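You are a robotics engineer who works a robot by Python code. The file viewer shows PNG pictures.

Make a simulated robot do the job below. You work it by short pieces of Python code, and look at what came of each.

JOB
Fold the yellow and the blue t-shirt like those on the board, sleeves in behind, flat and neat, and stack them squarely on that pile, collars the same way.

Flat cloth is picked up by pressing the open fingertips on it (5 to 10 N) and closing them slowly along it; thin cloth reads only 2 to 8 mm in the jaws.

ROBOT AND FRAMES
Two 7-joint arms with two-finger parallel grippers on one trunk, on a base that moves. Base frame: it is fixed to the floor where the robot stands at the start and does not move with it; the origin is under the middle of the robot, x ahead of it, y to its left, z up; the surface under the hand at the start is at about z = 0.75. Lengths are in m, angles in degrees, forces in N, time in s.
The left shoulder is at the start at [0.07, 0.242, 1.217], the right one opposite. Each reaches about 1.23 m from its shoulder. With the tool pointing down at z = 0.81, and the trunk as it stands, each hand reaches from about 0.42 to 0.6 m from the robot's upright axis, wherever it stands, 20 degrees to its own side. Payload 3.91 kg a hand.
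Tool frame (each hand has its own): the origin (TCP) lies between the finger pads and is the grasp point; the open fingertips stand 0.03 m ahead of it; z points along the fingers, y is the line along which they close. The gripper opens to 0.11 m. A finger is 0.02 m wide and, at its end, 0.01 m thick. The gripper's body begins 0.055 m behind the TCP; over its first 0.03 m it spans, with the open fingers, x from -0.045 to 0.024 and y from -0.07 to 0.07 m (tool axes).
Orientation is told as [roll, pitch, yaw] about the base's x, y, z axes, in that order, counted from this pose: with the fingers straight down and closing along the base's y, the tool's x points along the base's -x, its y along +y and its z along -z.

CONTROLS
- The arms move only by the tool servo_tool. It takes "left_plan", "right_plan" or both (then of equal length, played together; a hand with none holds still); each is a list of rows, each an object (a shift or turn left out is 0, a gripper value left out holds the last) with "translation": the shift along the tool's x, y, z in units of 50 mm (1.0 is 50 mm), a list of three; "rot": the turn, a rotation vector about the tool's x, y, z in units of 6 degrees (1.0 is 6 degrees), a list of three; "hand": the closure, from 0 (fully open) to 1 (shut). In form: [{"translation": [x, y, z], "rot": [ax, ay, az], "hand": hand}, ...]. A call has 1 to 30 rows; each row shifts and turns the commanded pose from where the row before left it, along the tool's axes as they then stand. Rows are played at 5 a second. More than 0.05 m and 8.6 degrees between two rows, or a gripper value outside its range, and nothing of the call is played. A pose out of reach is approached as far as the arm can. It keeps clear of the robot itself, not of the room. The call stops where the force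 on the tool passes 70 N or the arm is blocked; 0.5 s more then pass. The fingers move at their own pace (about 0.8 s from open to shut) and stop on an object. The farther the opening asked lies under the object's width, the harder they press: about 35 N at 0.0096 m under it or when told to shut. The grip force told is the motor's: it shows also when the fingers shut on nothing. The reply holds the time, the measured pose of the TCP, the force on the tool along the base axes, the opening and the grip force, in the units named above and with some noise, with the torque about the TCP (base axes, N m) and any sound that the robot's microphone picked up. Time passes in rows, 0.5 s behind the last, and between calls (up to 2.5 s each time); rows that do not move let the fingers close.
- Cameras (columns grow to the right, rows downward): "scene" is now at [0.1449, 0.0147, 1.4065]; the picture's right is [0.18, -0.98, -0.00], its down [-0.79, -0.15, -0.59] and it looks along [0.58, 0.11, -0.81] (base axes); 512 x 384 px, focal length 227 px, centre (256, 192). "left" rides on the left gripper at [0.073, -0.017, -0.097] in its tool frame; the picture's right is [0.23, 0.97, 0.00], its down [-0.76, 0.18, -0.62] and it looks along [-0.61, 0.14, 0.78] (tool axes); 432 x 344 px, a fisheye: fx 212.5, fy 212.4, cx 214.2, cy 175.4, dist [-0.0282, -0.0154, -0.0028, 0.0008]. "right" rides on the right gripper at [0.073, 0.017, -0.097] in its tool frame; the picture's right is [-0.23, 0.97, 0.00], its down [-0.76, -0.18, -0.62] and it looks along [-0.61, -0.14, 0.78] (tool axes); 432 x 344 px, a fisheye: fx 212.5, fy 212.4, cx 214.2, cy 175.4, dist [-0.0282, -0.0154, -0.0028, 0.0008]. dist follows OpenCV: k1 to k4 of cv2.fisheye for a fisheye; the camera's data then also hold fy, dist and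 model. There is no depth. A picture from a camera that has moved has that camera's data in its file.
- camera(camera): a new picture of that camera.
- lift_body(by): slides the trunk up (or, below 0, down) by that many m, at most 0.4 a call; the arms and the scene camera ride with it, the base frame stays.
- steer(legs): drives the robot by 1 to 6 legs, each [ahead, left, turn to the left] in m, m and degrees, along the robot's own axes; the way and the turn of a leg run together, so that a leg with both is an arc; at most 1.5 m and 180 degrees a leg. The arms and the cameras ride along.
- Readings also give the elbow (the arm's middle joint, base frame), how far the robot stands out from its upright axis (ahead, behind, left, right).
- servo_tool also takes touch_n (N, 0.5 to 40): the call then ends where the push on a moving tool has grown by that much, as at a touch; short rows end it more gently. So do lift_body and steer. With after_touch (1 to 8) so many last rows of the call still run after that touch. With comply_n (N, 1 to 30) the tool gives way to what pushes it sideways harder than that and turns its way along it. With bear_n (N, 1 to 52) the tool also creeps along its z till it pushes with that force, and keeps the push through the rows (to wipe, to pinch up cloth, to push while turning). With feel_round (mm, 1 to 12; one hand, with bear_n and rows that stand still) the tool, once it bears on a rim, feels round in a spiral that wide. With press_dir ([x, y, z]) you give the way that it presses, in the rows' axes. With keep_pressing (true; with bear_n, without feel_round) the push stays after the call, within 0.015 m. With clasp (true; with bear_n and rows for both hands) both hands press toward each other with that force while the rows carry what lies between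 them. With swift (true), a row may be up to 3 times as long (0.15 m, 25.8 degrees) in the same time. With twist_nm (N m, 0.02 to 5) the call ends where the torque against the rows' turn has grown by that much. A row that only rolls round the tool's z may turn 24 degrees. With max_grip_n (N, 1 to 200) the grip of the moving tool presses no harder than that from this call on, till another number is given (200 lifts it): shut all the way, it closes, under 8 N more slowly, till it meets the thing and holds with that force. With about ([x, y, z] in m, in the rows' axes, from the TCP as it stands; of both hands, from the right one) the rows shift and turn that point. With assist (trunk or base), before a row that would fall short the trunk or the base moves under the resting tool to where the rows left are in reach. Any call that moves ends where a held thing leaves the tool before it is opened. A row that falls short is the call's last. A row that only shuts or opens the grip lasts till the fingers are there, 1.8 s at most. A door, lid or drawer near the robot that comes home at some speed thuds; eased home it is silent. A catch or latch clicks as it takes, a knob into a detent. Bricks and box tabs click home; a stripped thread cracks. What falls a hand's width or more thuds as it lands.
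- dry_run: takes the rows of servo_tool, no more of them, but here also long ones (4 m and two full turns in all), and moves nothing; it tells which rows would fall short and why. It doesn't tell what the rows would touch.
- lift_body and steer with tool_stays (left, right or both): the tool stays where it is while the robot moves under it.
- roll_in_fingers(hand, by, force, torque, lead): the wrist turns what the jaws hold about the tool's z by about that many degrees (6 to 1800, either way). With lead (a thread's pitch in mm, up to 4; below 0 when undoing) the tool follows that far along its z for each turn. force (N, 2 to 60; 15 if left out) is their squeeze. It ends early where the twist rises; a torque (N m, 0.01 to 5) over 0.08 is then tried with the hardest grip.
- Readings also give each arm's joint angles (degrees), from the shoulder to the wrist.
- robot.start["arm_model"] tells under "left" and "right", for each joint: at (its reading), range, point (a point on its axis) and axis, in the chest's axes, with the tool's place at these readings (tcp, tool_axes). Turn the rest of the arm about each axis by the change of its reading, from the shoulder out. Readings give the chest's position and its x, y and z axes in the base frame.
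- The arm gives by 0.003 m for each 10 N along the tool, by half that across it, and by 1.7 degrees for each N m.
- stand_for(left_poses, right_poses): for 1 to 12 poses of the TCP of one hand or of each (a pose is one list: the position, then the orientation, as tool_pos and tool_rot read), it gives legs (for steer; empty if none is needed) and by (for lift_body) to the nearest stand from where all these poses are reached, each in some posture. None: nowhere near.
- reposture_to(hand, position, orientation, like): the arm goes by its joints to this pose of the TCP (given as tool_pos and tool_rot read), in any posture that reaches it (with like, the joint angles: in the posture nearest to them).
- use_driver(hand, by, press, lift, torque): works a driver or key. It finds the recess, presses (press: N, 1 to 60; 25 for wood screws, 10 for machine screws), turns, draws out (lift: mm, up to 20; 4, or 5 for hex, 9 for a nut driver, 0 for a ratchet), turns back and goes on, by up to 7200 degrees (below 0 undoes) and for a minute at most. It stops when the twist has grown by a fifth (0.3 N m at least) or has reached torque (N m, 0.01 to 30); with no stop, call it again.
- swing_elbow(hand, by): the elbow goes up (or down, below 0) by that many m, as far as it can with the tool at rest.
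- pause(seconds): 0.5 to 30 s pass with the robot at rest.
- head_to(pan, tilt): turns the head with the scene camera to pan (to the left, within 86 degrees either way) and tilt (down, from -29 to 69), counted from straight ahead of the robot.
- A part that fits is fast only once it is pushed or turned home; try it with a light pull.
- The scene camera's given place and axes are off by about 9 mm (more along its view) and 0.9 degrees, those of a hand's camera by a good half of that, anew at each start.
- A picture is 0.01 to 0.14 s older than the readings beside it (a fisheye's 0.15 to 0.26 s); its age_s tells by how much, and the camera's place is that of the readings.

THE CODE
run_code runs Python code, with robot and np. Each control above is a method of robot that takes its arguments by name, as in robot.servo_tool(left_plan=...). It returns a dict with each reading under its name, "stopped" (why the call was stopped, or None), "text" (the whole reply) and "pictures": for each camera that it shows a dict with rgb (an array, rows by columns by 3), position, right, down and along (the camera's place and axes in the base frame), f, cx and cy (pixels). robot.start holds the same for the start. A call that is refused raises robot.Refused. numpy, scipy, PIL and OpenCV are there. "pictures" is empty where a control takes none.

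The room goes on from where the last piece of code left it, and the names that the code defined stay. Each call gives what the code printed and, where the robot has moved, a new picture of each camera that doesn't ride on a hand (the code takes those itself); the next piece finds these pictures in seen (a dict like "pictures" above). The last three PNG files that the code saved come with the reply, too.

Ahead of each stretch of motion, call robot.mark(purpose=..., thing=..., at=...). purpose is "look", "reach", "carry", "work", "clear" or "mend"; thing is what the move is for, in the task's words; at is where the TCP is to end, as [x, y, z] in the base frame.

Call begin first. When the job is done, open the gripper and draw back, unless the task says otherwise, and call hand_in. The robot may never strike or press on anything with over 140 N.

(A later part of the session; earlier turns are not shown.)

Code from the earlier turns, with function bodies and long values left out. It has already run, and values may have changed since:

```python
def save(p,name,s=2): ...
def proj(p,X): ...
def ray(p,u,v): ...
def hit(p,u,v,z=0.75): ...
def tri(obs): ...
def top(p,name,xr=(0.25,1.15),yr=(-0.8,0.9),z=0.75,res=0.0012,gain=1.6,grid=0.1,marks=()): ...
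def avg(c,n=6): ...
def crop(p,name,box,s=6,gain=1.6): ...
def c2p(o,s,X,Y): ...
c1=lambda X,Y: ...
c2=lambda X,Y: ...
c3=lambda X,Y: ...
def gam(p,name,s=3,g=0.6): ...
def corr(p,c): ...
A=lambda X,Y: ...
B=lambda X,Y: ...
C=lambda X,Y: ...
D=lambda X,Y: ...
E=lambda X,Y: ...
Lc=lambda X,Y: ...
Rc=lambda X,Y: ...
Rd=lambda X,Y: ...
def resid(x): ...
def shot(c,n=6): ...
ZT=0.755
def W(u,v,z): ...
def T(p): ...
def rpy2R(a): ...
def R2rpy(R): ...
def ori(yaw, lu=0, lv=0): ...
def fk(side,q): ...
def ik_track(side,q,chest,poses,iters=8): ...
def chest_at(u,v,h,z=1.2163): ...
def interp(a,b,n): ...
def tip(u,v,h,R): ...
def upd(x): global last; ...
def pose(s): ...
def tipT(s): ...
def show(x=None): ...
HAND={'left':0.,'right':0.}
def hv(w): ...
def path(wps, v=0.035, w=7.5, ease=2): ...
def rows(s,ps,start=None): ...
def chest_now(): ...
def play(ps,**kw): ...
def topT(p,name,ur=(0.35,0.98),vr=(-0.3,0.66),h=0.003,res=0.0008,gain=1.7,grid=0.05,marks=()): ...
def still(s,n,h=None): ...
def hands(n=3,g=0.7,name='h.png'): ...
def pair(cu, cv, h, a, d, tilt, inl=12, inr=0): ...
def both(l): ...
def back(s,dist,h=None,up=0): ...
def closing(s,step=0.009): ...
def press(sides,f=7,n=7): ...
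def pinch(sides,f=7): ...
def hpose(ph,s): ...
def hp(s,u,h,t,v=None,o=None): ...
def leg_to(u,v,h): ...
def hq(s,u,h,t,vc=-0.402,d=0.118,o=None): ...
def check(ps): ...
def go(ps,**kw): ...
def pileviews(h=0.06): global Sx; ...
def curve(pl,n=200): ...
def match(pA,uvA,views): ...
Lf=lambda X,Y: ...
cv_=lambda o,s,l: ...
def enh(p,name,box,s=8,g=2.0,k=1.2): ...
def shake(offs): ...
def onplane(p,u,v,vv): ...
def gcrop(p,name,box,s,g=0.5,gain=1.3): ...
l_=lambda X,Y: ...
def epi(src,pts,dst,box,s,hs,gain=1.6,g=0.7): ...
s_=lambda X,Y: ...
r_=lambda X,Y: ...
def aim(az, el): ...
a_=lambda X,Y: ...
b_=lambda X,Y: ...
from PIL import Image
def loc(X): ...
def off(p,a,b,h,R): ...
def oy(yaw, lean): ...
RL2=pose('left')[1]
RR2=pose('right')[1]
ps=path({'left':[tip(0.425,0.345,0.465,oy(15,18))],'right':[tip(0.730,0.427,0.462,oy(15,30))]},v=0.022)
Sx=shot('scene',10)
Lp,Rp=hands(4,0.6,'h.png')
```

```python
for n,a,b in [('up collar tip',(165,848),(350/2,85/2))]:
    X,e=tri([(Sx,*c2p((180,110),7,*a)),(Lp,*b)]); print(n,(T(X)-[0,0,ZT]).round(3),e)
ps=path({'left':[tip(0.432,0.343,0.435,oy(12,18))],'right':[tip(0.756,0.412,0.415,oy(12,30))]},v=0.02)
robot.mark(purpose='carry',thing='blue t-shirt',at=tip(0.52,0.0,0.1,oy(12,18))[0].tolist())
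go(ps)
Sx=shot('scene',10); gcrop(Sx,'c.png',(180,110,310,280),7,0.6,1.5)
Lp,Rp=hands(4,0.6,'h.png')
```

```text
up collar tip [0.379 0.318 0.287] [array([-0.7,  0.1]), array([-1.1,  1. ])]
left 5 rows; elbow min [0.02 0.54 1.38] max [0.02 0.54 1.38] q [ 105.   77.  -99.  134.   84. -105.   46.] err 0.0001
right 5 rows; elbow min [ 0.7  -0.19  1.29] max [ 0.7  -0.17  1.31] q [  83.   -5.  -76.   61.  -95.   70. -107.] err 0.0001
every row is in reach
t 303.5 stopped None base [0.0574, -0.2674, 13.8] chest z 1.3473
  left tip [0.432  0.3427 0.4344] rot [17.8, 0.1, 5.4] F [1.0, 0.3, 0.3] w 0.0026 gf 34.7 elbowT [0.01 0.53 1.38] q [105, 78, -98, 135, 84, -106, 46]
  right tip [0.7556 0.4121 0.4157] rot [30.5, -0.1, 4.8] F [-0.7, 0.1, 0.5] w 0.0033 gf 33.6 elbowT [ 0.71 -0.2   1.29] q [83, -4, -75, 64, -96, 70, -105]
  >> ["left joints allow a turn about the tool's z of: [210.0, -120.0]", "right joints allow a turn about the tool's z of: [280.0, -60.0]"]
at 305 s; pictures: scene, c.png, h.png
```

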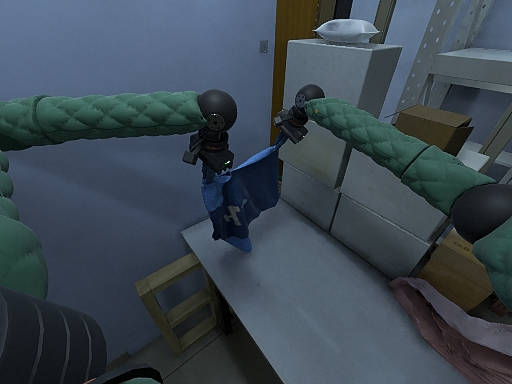

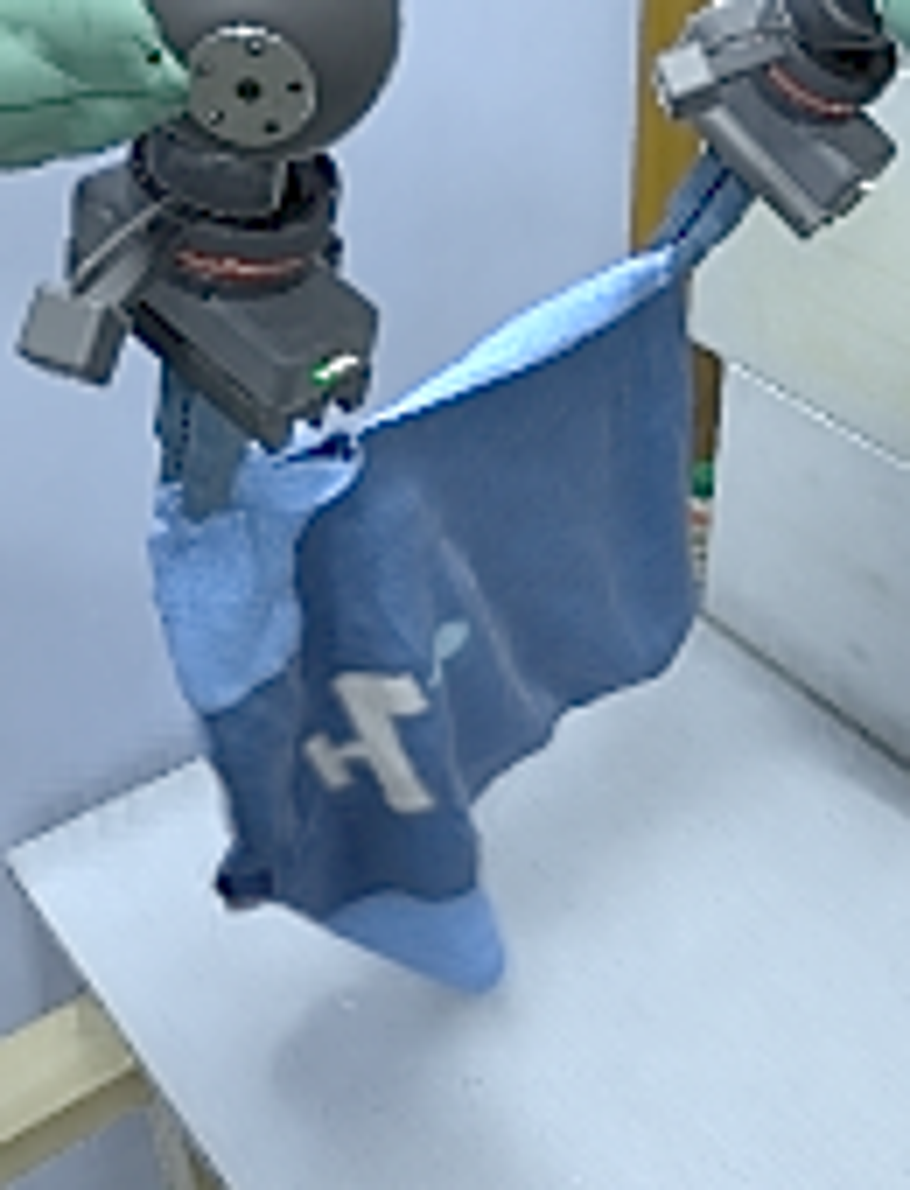

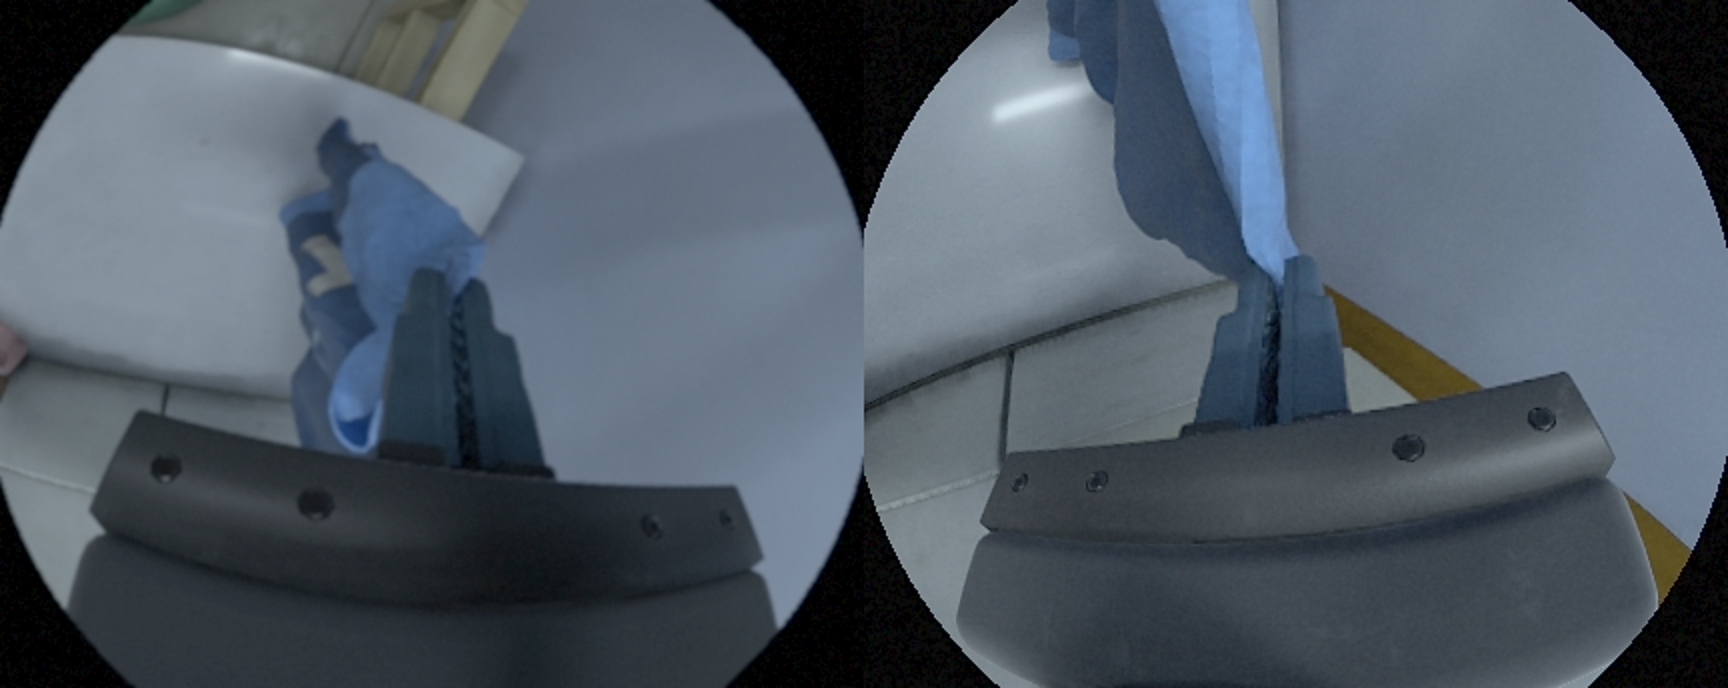

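```python
a=np.radians(12); dd=np.array([np.sin(a),-np.cos(a)]); ee=np.array([np.cos(a),np.sin(a)]); P0=np.array([0.442,0.345])
wp=[(0.0,0.43,18,30),(0.035,0.378,18,30),(0.105,0.31,18,28),(0.20,0.228,16,24),(0.30,0.155,12,18),(0.37,0.115,8,12)]
ps=path({'left':[tip(*(P0+s*dd),h,oy(12,l)) for s,h,l,r in wp],'right':[tip(*(P0+s*0.975*dd+0.308*ee),h-0.018,oy(12,r)) for s,h,l,r in wp]},v=[0.008,0.02,0.025,0.025,0.025,0.025])
go(ps)
Sx=shot('scene',10); gcrop(Sx,'c.png',(190,170,390,340),5,0.6,1.3)
Lp,Rp=hands(4,0.6,'h.png')
topT(Sx,'t.png',(0.35,0.95),(-0.15,0.50),h=0.003,res=0.0007,gain=1.7,grid=0.05);
```

```text
left 24 rows; elbow min [0.02 0.42 1.21] max [0.38 0.54 1.38] q [  74.   35. -108.  127.   63.  -86.   89.] err 0.0001
right 24 rows; elbow min [ 0.7  -0.47  1.16] max [ 0.75 -0.19  1.29] q [  68.   25.  -89.   87. -106.   69. -109.] err 0.0001
every row is in reach
t 310.9 stopped None base [0.0574, -0.2674, 13.7] chest z 1.3459
  left tip [ 0.517  -0.0152  0.1131] rot [8.2, 0.1, 4.8] F [0.5, 0.5, -0.1] w 0.0026 gf 34.8 elbowT [0.38 0.42 1.22] q [75, 36, -109, 129, 62, -86, 90]
  right tip [0.8199 0.0545 0.0984] rot [11.7, 0.0, 5.0] F [0.1, 0.5, 0.4] w 0.0033 gf 34.4 elbowT [ 0.75 -0.48  1.16] q [69, 26, -90, 89, -106, 70, -107]
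  >> ["left joints allow a turn about the tool's z of: [270.0, -100.0]", "right joints allow a turn about the tool's z of: [310.0, -60.0]"]
at 312 s; pictures: scene, c.png, h.png, t.png
```

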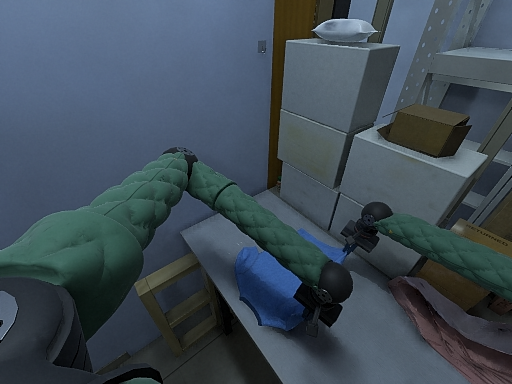

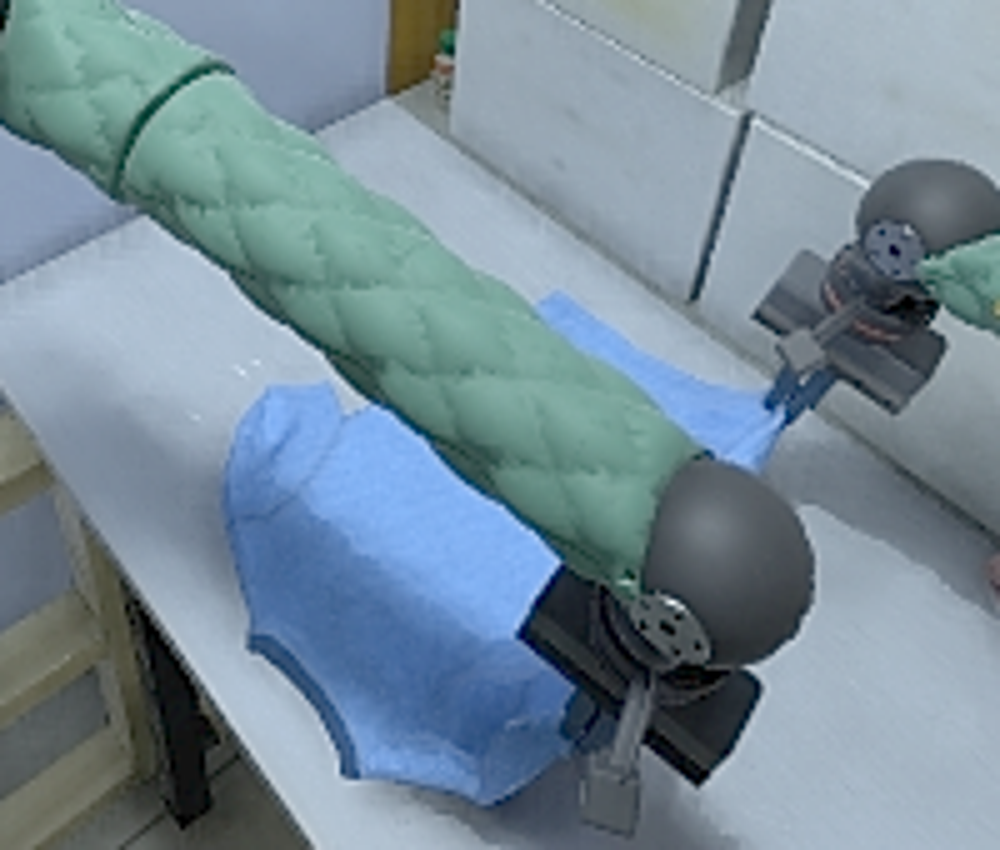

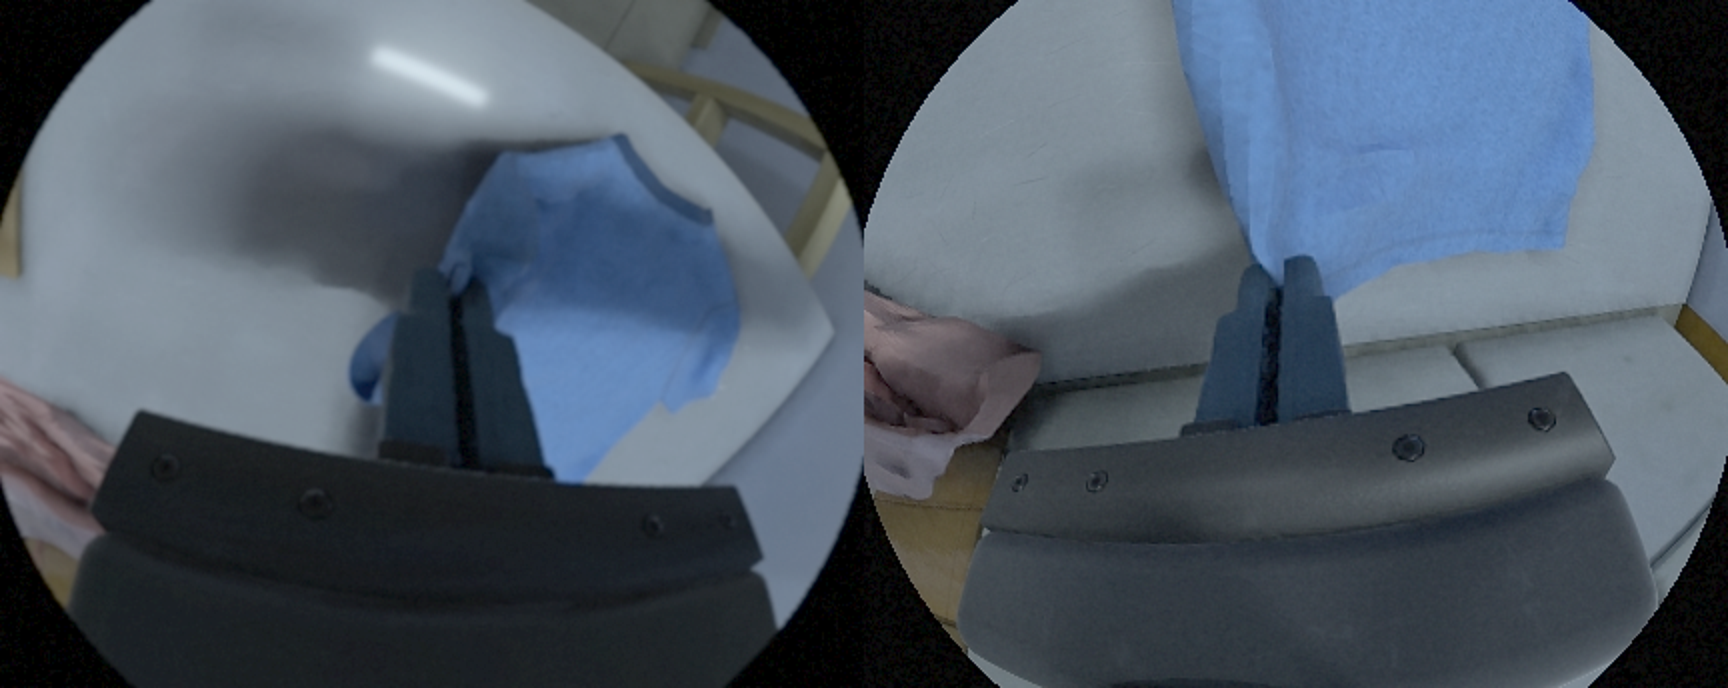

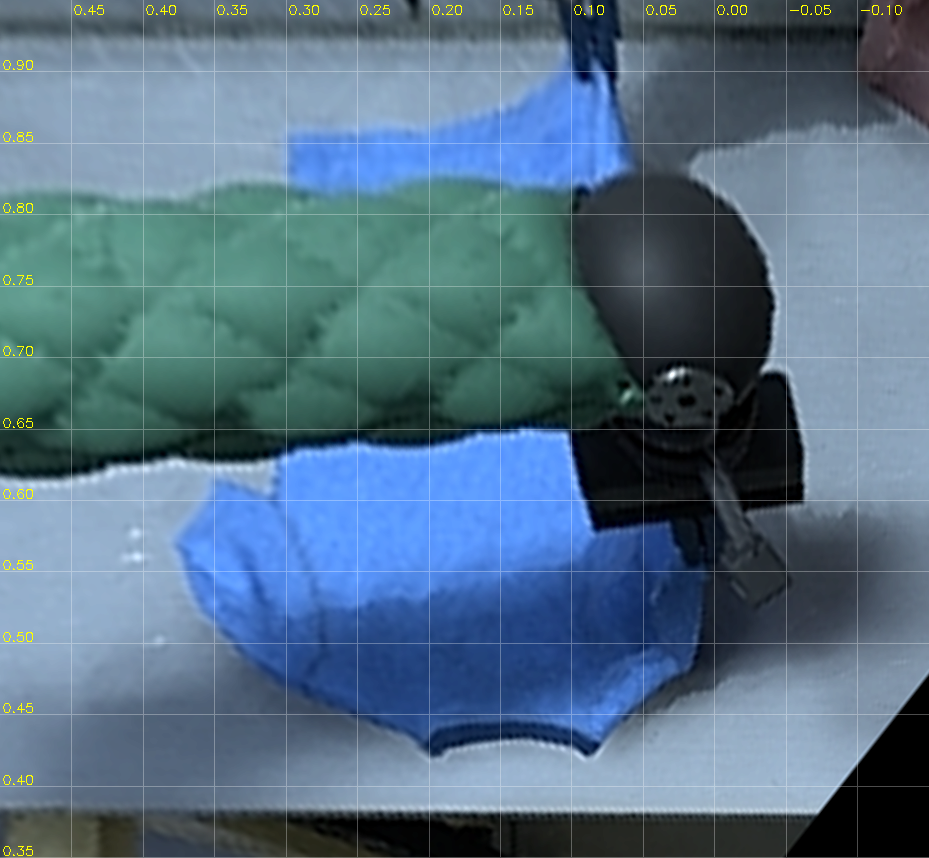

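```python
Lp,Rp=hands(10,0.6,'h.png'); Sx=shot('scene',16)
Image.fromarray(np.hstack([topT(p,None,(0.39,0.90),(-0.04,0.42),h=0.003,res=0.0006,grid=0.025,gain=g) for p,g in ((Lp,2.2),(Rp,1.6))])).save('t2.png')
gcrop(Sx,'c.png',(228,238,312,338),10,0.8,1.8)
```

```text
at 312 s; pictures: h.png, t2.png, c.png
```

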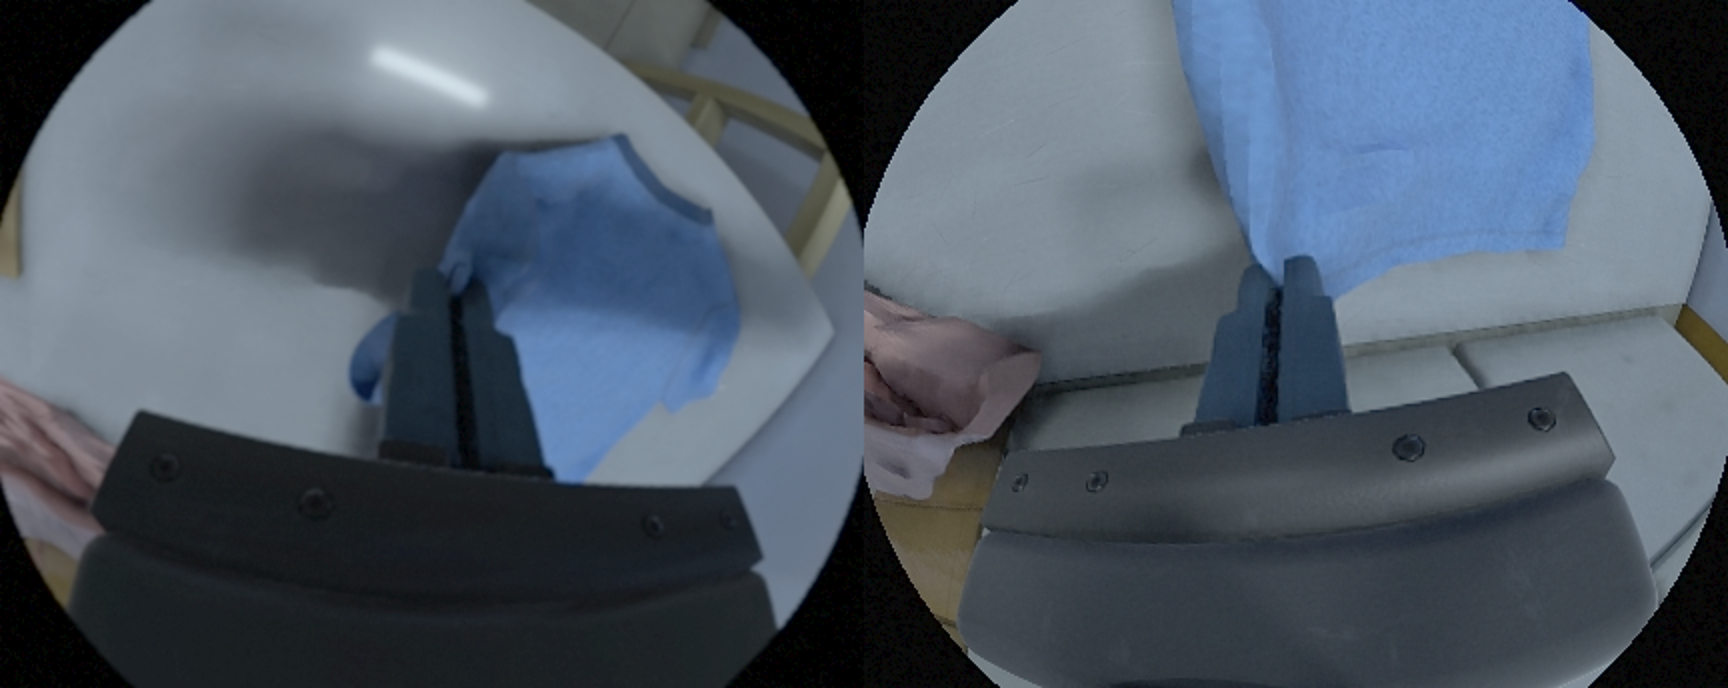

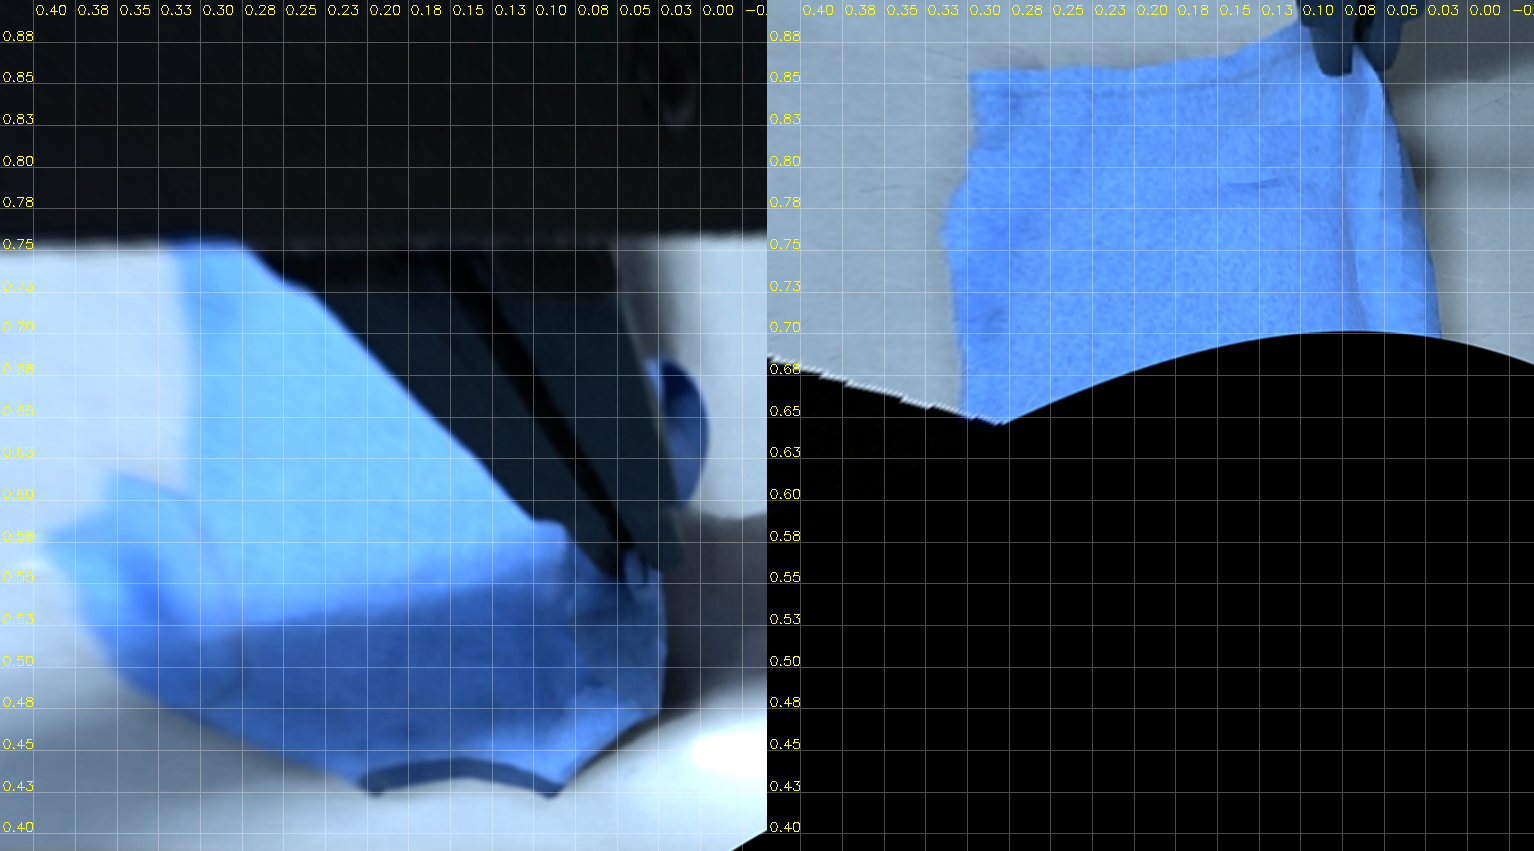

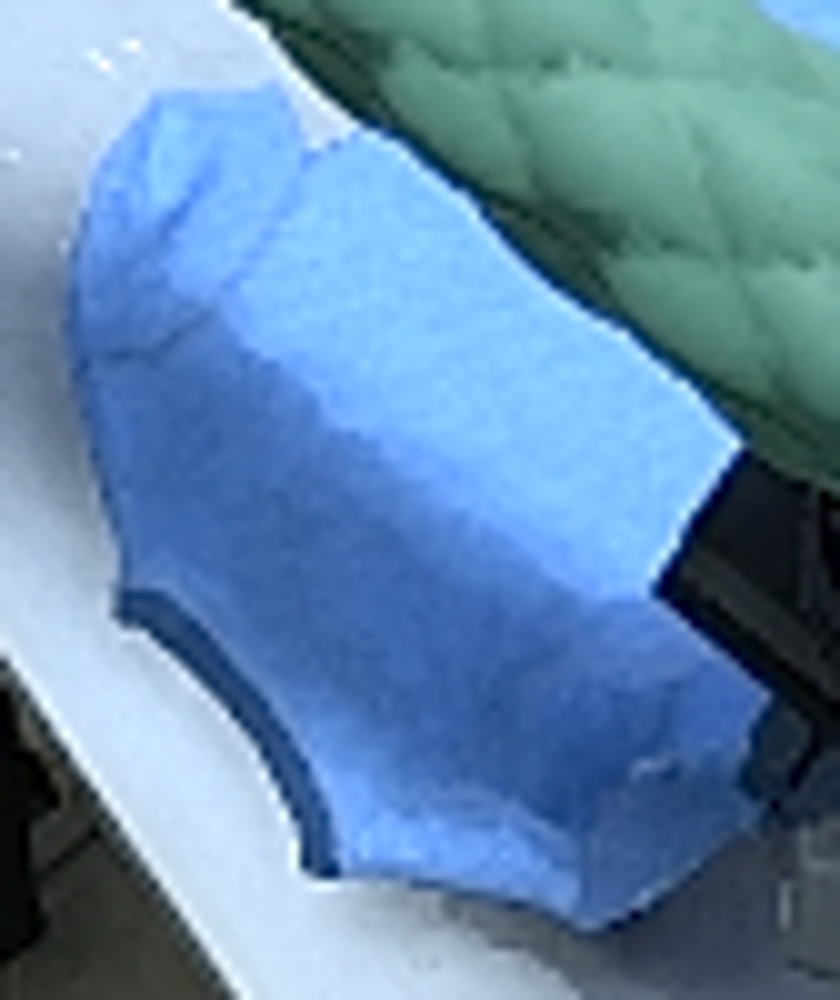

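```python
X,e=tri([(Sx,*c2p((228,238),10,590,928)),(Lp,501/2,152/2)]); sh=T(X)-[0,0,ZT]; print('near shoulder seam',sh.round(3),e,'to pinch',np.linalg.norm(sh-tipT('left')))
X,e=tri([(Sx,*c2p((228,238),10,315,878)),(Lp,623/2,133/2)]); ct=T(X)-[0,0,ZT]; print('near collar tip',ct.round(3),e,np.linalg.norm(ct-sh),np.linalg.norm(ct-tipT('left')))
X,e=tri([(Sx,*c2p((228,238),10,155,90)),(Lp,716/2,394/2)]); print('far sleeve tip',(T(X)-[0,0,ZT]).round(3),e)
X,e=tri([(Sx,*c2p((228,238),10,283,85)),(Lp,672/2,412/2)]); print('far cuff low',(T(X)-[0,0,ZT]).round(3),e)
X,e=tri([(Sx,*c2p((228,238),10,80,358)),(Lp,733/2,298/2)]); print('far shoulder',(T(X)-[0,0,ZT]).round(3),e)
gcrop(Lp,'a.png',(165,55,385,250),5,0.7,1.9)
```

```text
near shoulder seam [0.47  0.009 0.043] [array([0., 0.]), array([0. , 0.1])] to pinch 0.08808407053057349
near collar tip [0.422 0.084 0.009] [array([ 0. , -0.4]), array([-0.3, -0.8])] 0.09483035739142347 0.17202760008266196
far sleeve tip [0.562 0.366 0.022] [array([ 0.1, -0.1]), array([ 0.1, -0.3])]
far cuff low [0.613 0.343 0.008] [array([-0.1,  0.1]), array([-0.1,  0.3])]
far shoulder [0.469 0.287 0.009] [array([ 0.1, -0.2]), array([ 0.1, -0.4])]
at 312 s; pictures: a.png
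```

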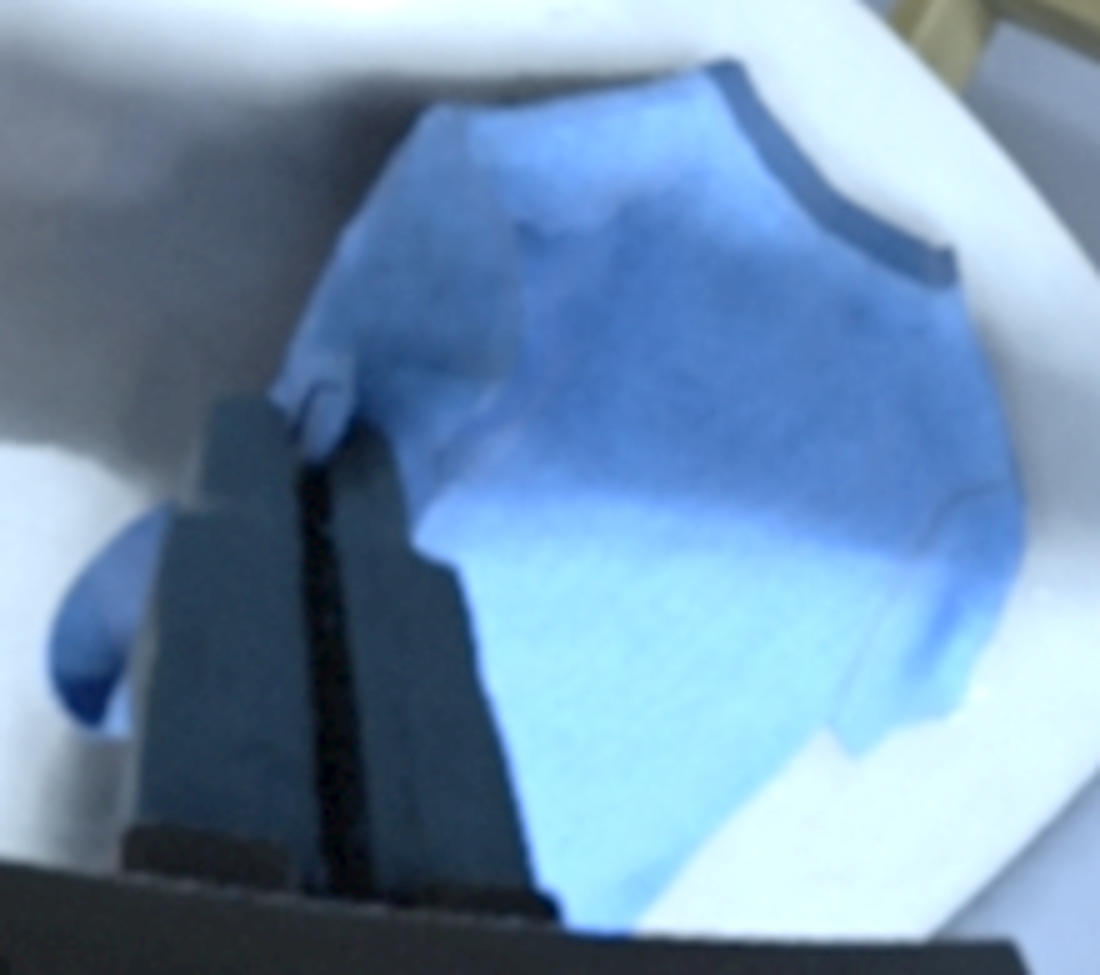

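```python
wp=[((0.528,-0.025,0.085,5),(0.834,0.036,0.037,5),5),((0.535,0.025,0.104,-5),(0.838,0.040,0.024,0),0),((0.537,0.09,0.10,-18),(0.838,0.054,0.026,-15),0),((0.537,0.14,0.06,-30),(0.838,0.066,0.022,-29),0),((0.537,0.162,0.022,-38),(0.838,0.074,0.018,-36),0)]
ps=path({'left':[tip(*a[:3],oy(y,a[3])) for a,b,y in wp],'right':[tip(*b[:3],oy(y,b[3])) for a,b,y in wp]},v=0.02,w=5)
robot.mark(purpose='work',thing='blue t-shirt, first side fold',at=ps['left'][-1][0].tolist())
go(ps)
Sx=shot('scene',10); gcrop(Sx,'c.png',(190,170,390,340),5,0.6,1.3)
Lp,Rp=hands(6,0.6,'h.png')
Image.fromarray(np.hstack([topT(p,None,(0.39,0.90),(-0.0,0.40),h=0.005,res=0.0007,grid=0.025,gain=g) for p,g in ((Lp,2.0),(Rp,1.6),(Sx,1.7))])).save('t2.png')
```

```text
left 18 rows; elbow min [0.16 0.41 1.2 ] max [0.38 0.51 1.24] q [  63.   60. -102.  106.  109.  -48.    7.] err 0.0002
right 18 rows; elbow min [ 0.69 -0.47  1.14] max [ 0.75 -0.23  1.16] q [  70.   -2. -104.   49. -106.  102. -103.] err 0.0001
every row is in reach
t 315.8 stopped None base [0.0574, -0.2674, 13.8] chest z 1.3458
  left tip [0.5377 0.1622 0.0223] rot [-38.0, -0.2, -7.0] F [-0.2, 0.0, -0.6] w 0.0026 gf 35.2 elbowT [0.15 0.51 1.21] q [64, 60, -103, 108, 108, -47, 8]
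  right tip [0.8376 0.0751 0.0188] rot [-35.9, 0.1, -6.8] F [-0.5, 0.2, 0.4] w 0.0033 gf 33.8 elbowT [ 0.7  -0.24  1.16] q [70, 0, -104, 53, -106, 102, -101]
  >> ["left joints allow a turn about the tool's z of: [180.0, -190.0]", "right joints allow a turn about the tool's z of: [280.0, -70.0]"]
at 317 s; pictures: scene, c.png, h.png, t2.png
```

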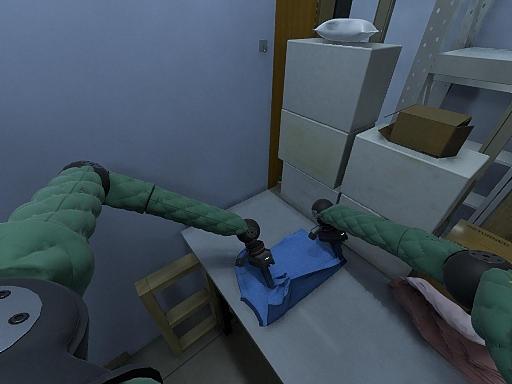

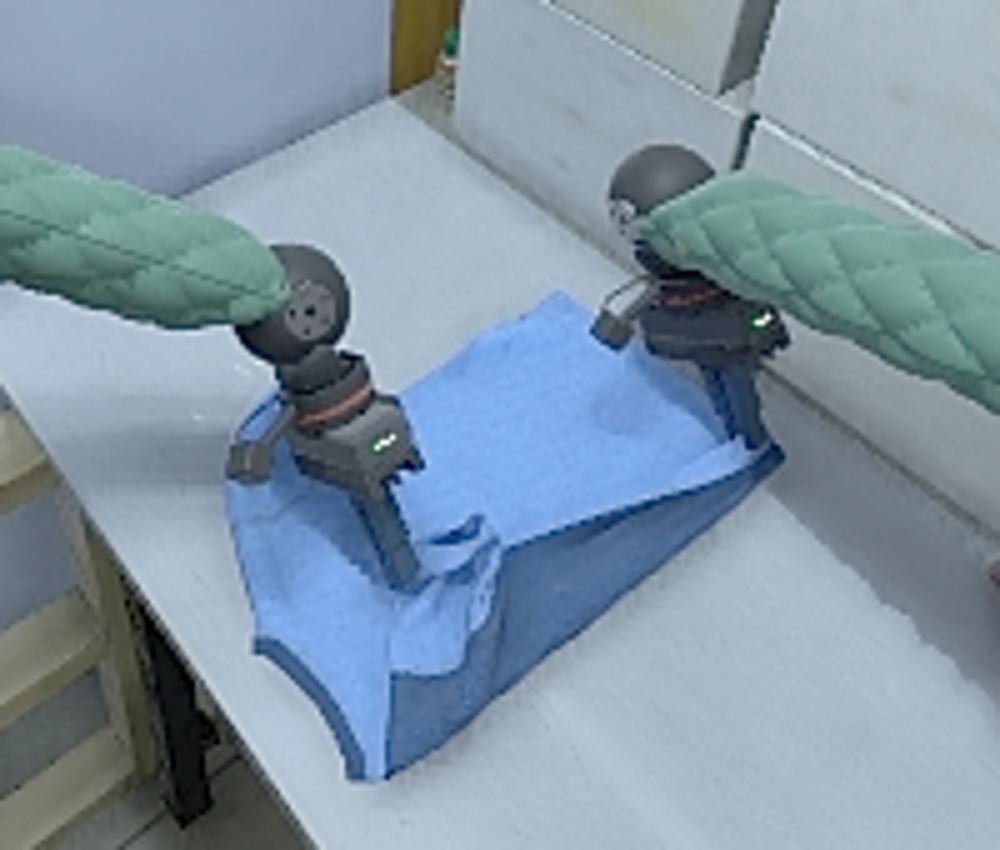

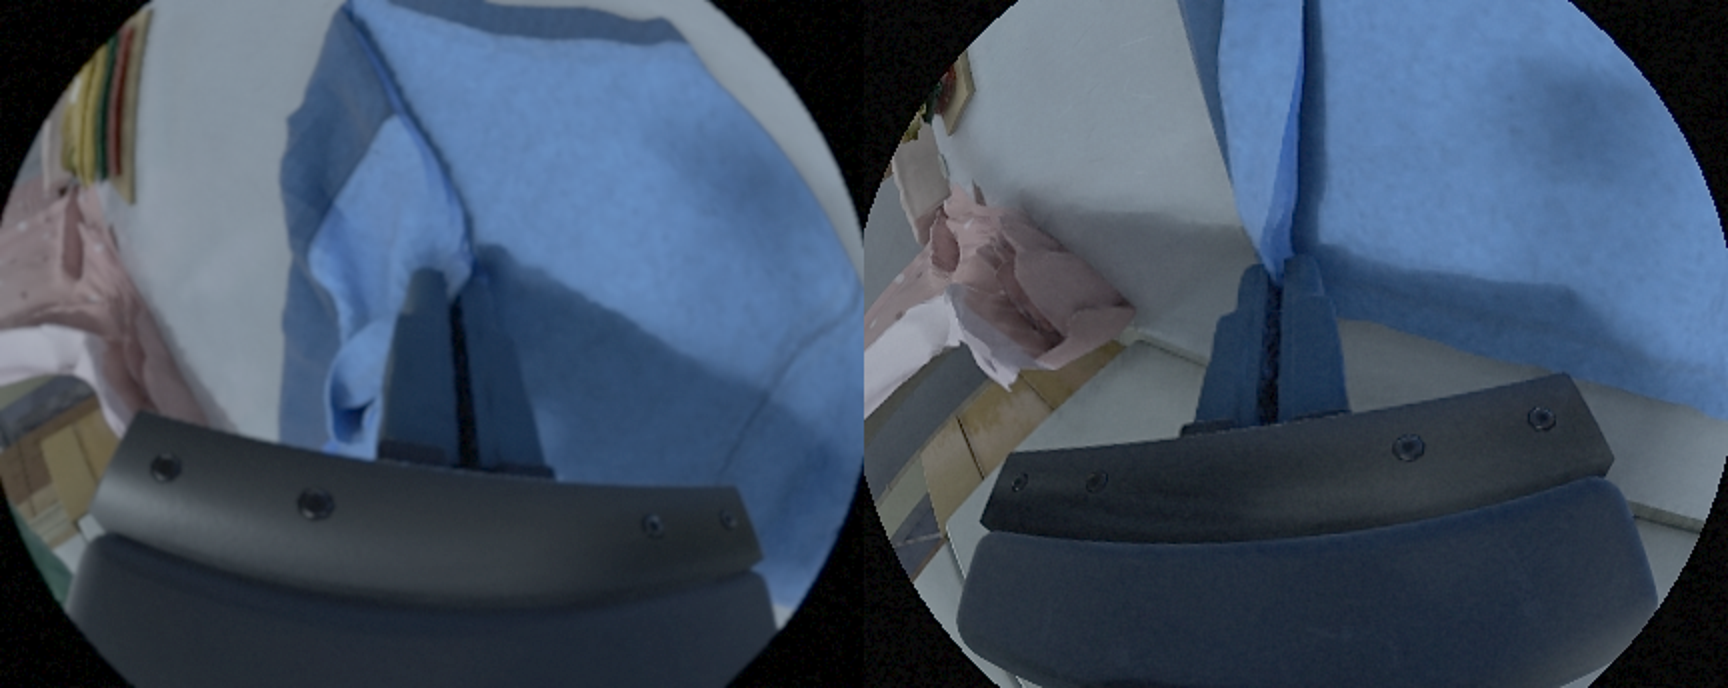

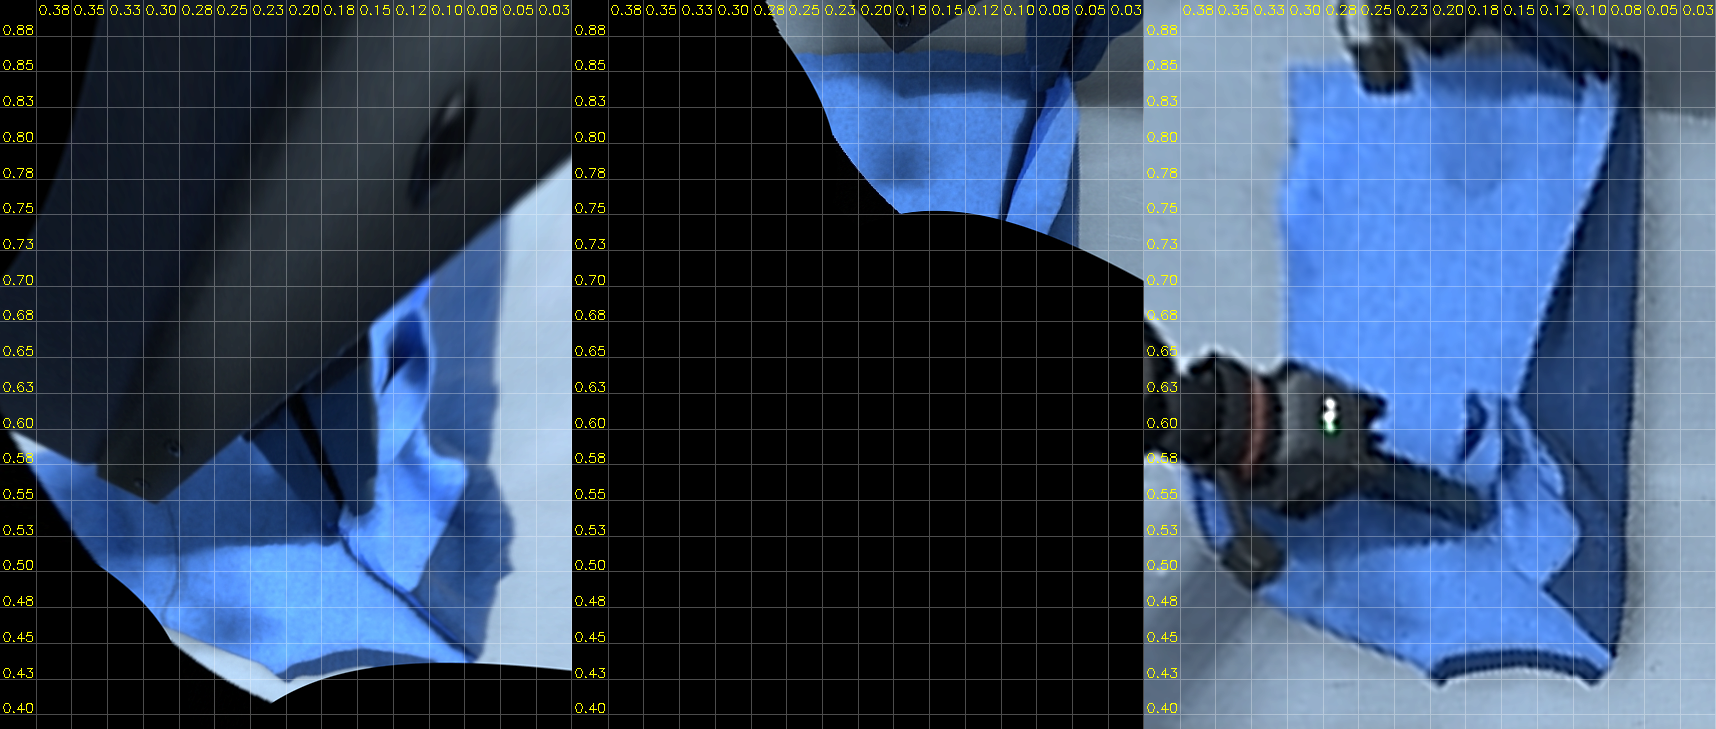

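```python
o3=hv(0.03); o4=hv(0.042)
ps=path({'left':[tip(0.524,0.148,0.022,oy(0,-36))],'right':[tip(0.8365,0.075,0.019,oy(0,-33))]},v=0.008,ease=1)
play(ps)
robot.mark(purpose='clear',thing='blue t-shirt, first side fold',at=tip(0.54,0.21,0.05,ori(0))[0].tolist())
upd(robot.servo_tool(left_plan=still('left',2,o3),right_plan=still('right',2,o3))); HAND['left']=HAND['right']=o3
wl=[(0.524,0.150,0.023,-12),(0.527,0.160,0.019,8),(0.54,0.19,0.018,10),(0.55,0.22,0.022,10),(0.55,0.26,0.07,5)]
wr=[(0.8365,0.078,0.019,-10),(0.836,0.088,0.0155,8),(0.835,0.12,0.015,10),(0.835,0.15,0.016,10),(0.835,0.19,0.06,5)]
ps=path({'left':[tip(u,v,h,oy(0,l)) for u,v,h,l in wl]+[(*tip(0.548,0.335,0.075,ori(0)),o4)],'right':[tip(u,v,h,oy(0,l)) for u,v,h,l in wr]+[(*tip(0.835,0.272,0.06,ori(0)),o4)]},v=[0.015,0.015,0.015,0.015,0.03,0.035])
robot.mark(purpose='work',thing='blue t-shirt, smooth the folded edge',at=ps['right'][-1][0].tolist())
go(ps)
Sx=shot('scene',10); gcrop(Sx,'c.png',(190,170,390,340),5,0.6,1.3)
Lp,Rp=hands(6,0.6,'h.png')
Image.fromarray(np.hstack([topT(p,None,(0.39,0.90),(-0.0,0.40),h=0.005,res=0.0007,grid=0.025,gain=g) for p,g in ((Lp,2.0),(Rp,1.6),(Sx,1.7))])).save('t2.png')
```

```text
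left 17 rows; elbow min [0.15 0.49 1.21] max [0.26 0.53 1.29] q [  81.   63. -113.  110.   74.  -63.   31.] err 0.0002
right 17 rows; elbow min [ 0.67 -0.41  1.12] max [ 0.73 -0.18  1.16] q [  70.   -7.  -91.   44. -105.   76. -106.] err 0.0002
every row is in reach
t 325.2 stopped None base [0.0574, -0.2674, 13.8] chest z 1.346
  left tip [0.5488 0.3358 0.0751] rot [-0.2, 0.0, -7.4] F [0.7, -0.2, 0.2] w 0.0432 gf 0.0 elbowT [0.14 0.52 1.29] q [80, 64, -111, 111, 73, -64, 31]
  right tip [0.8354 0.2724 0.06  ] rot [0.3, 0.4, -7.2] F [0.0, -0.1, 0.4] w 0.0403 gf 0.1 elbowT [ 0.68 -0.2   1.17] q [70, -6, -92, 48, -105, 76, -104]
  >> ["left joints allow a turn about the tool's z of: [200.0, -140.0]", "right joints allow a turn about the tool's z of: [280.0, -60.0]"]
at 325 s; pictures: scene, c.png, h.png, t2.png
```

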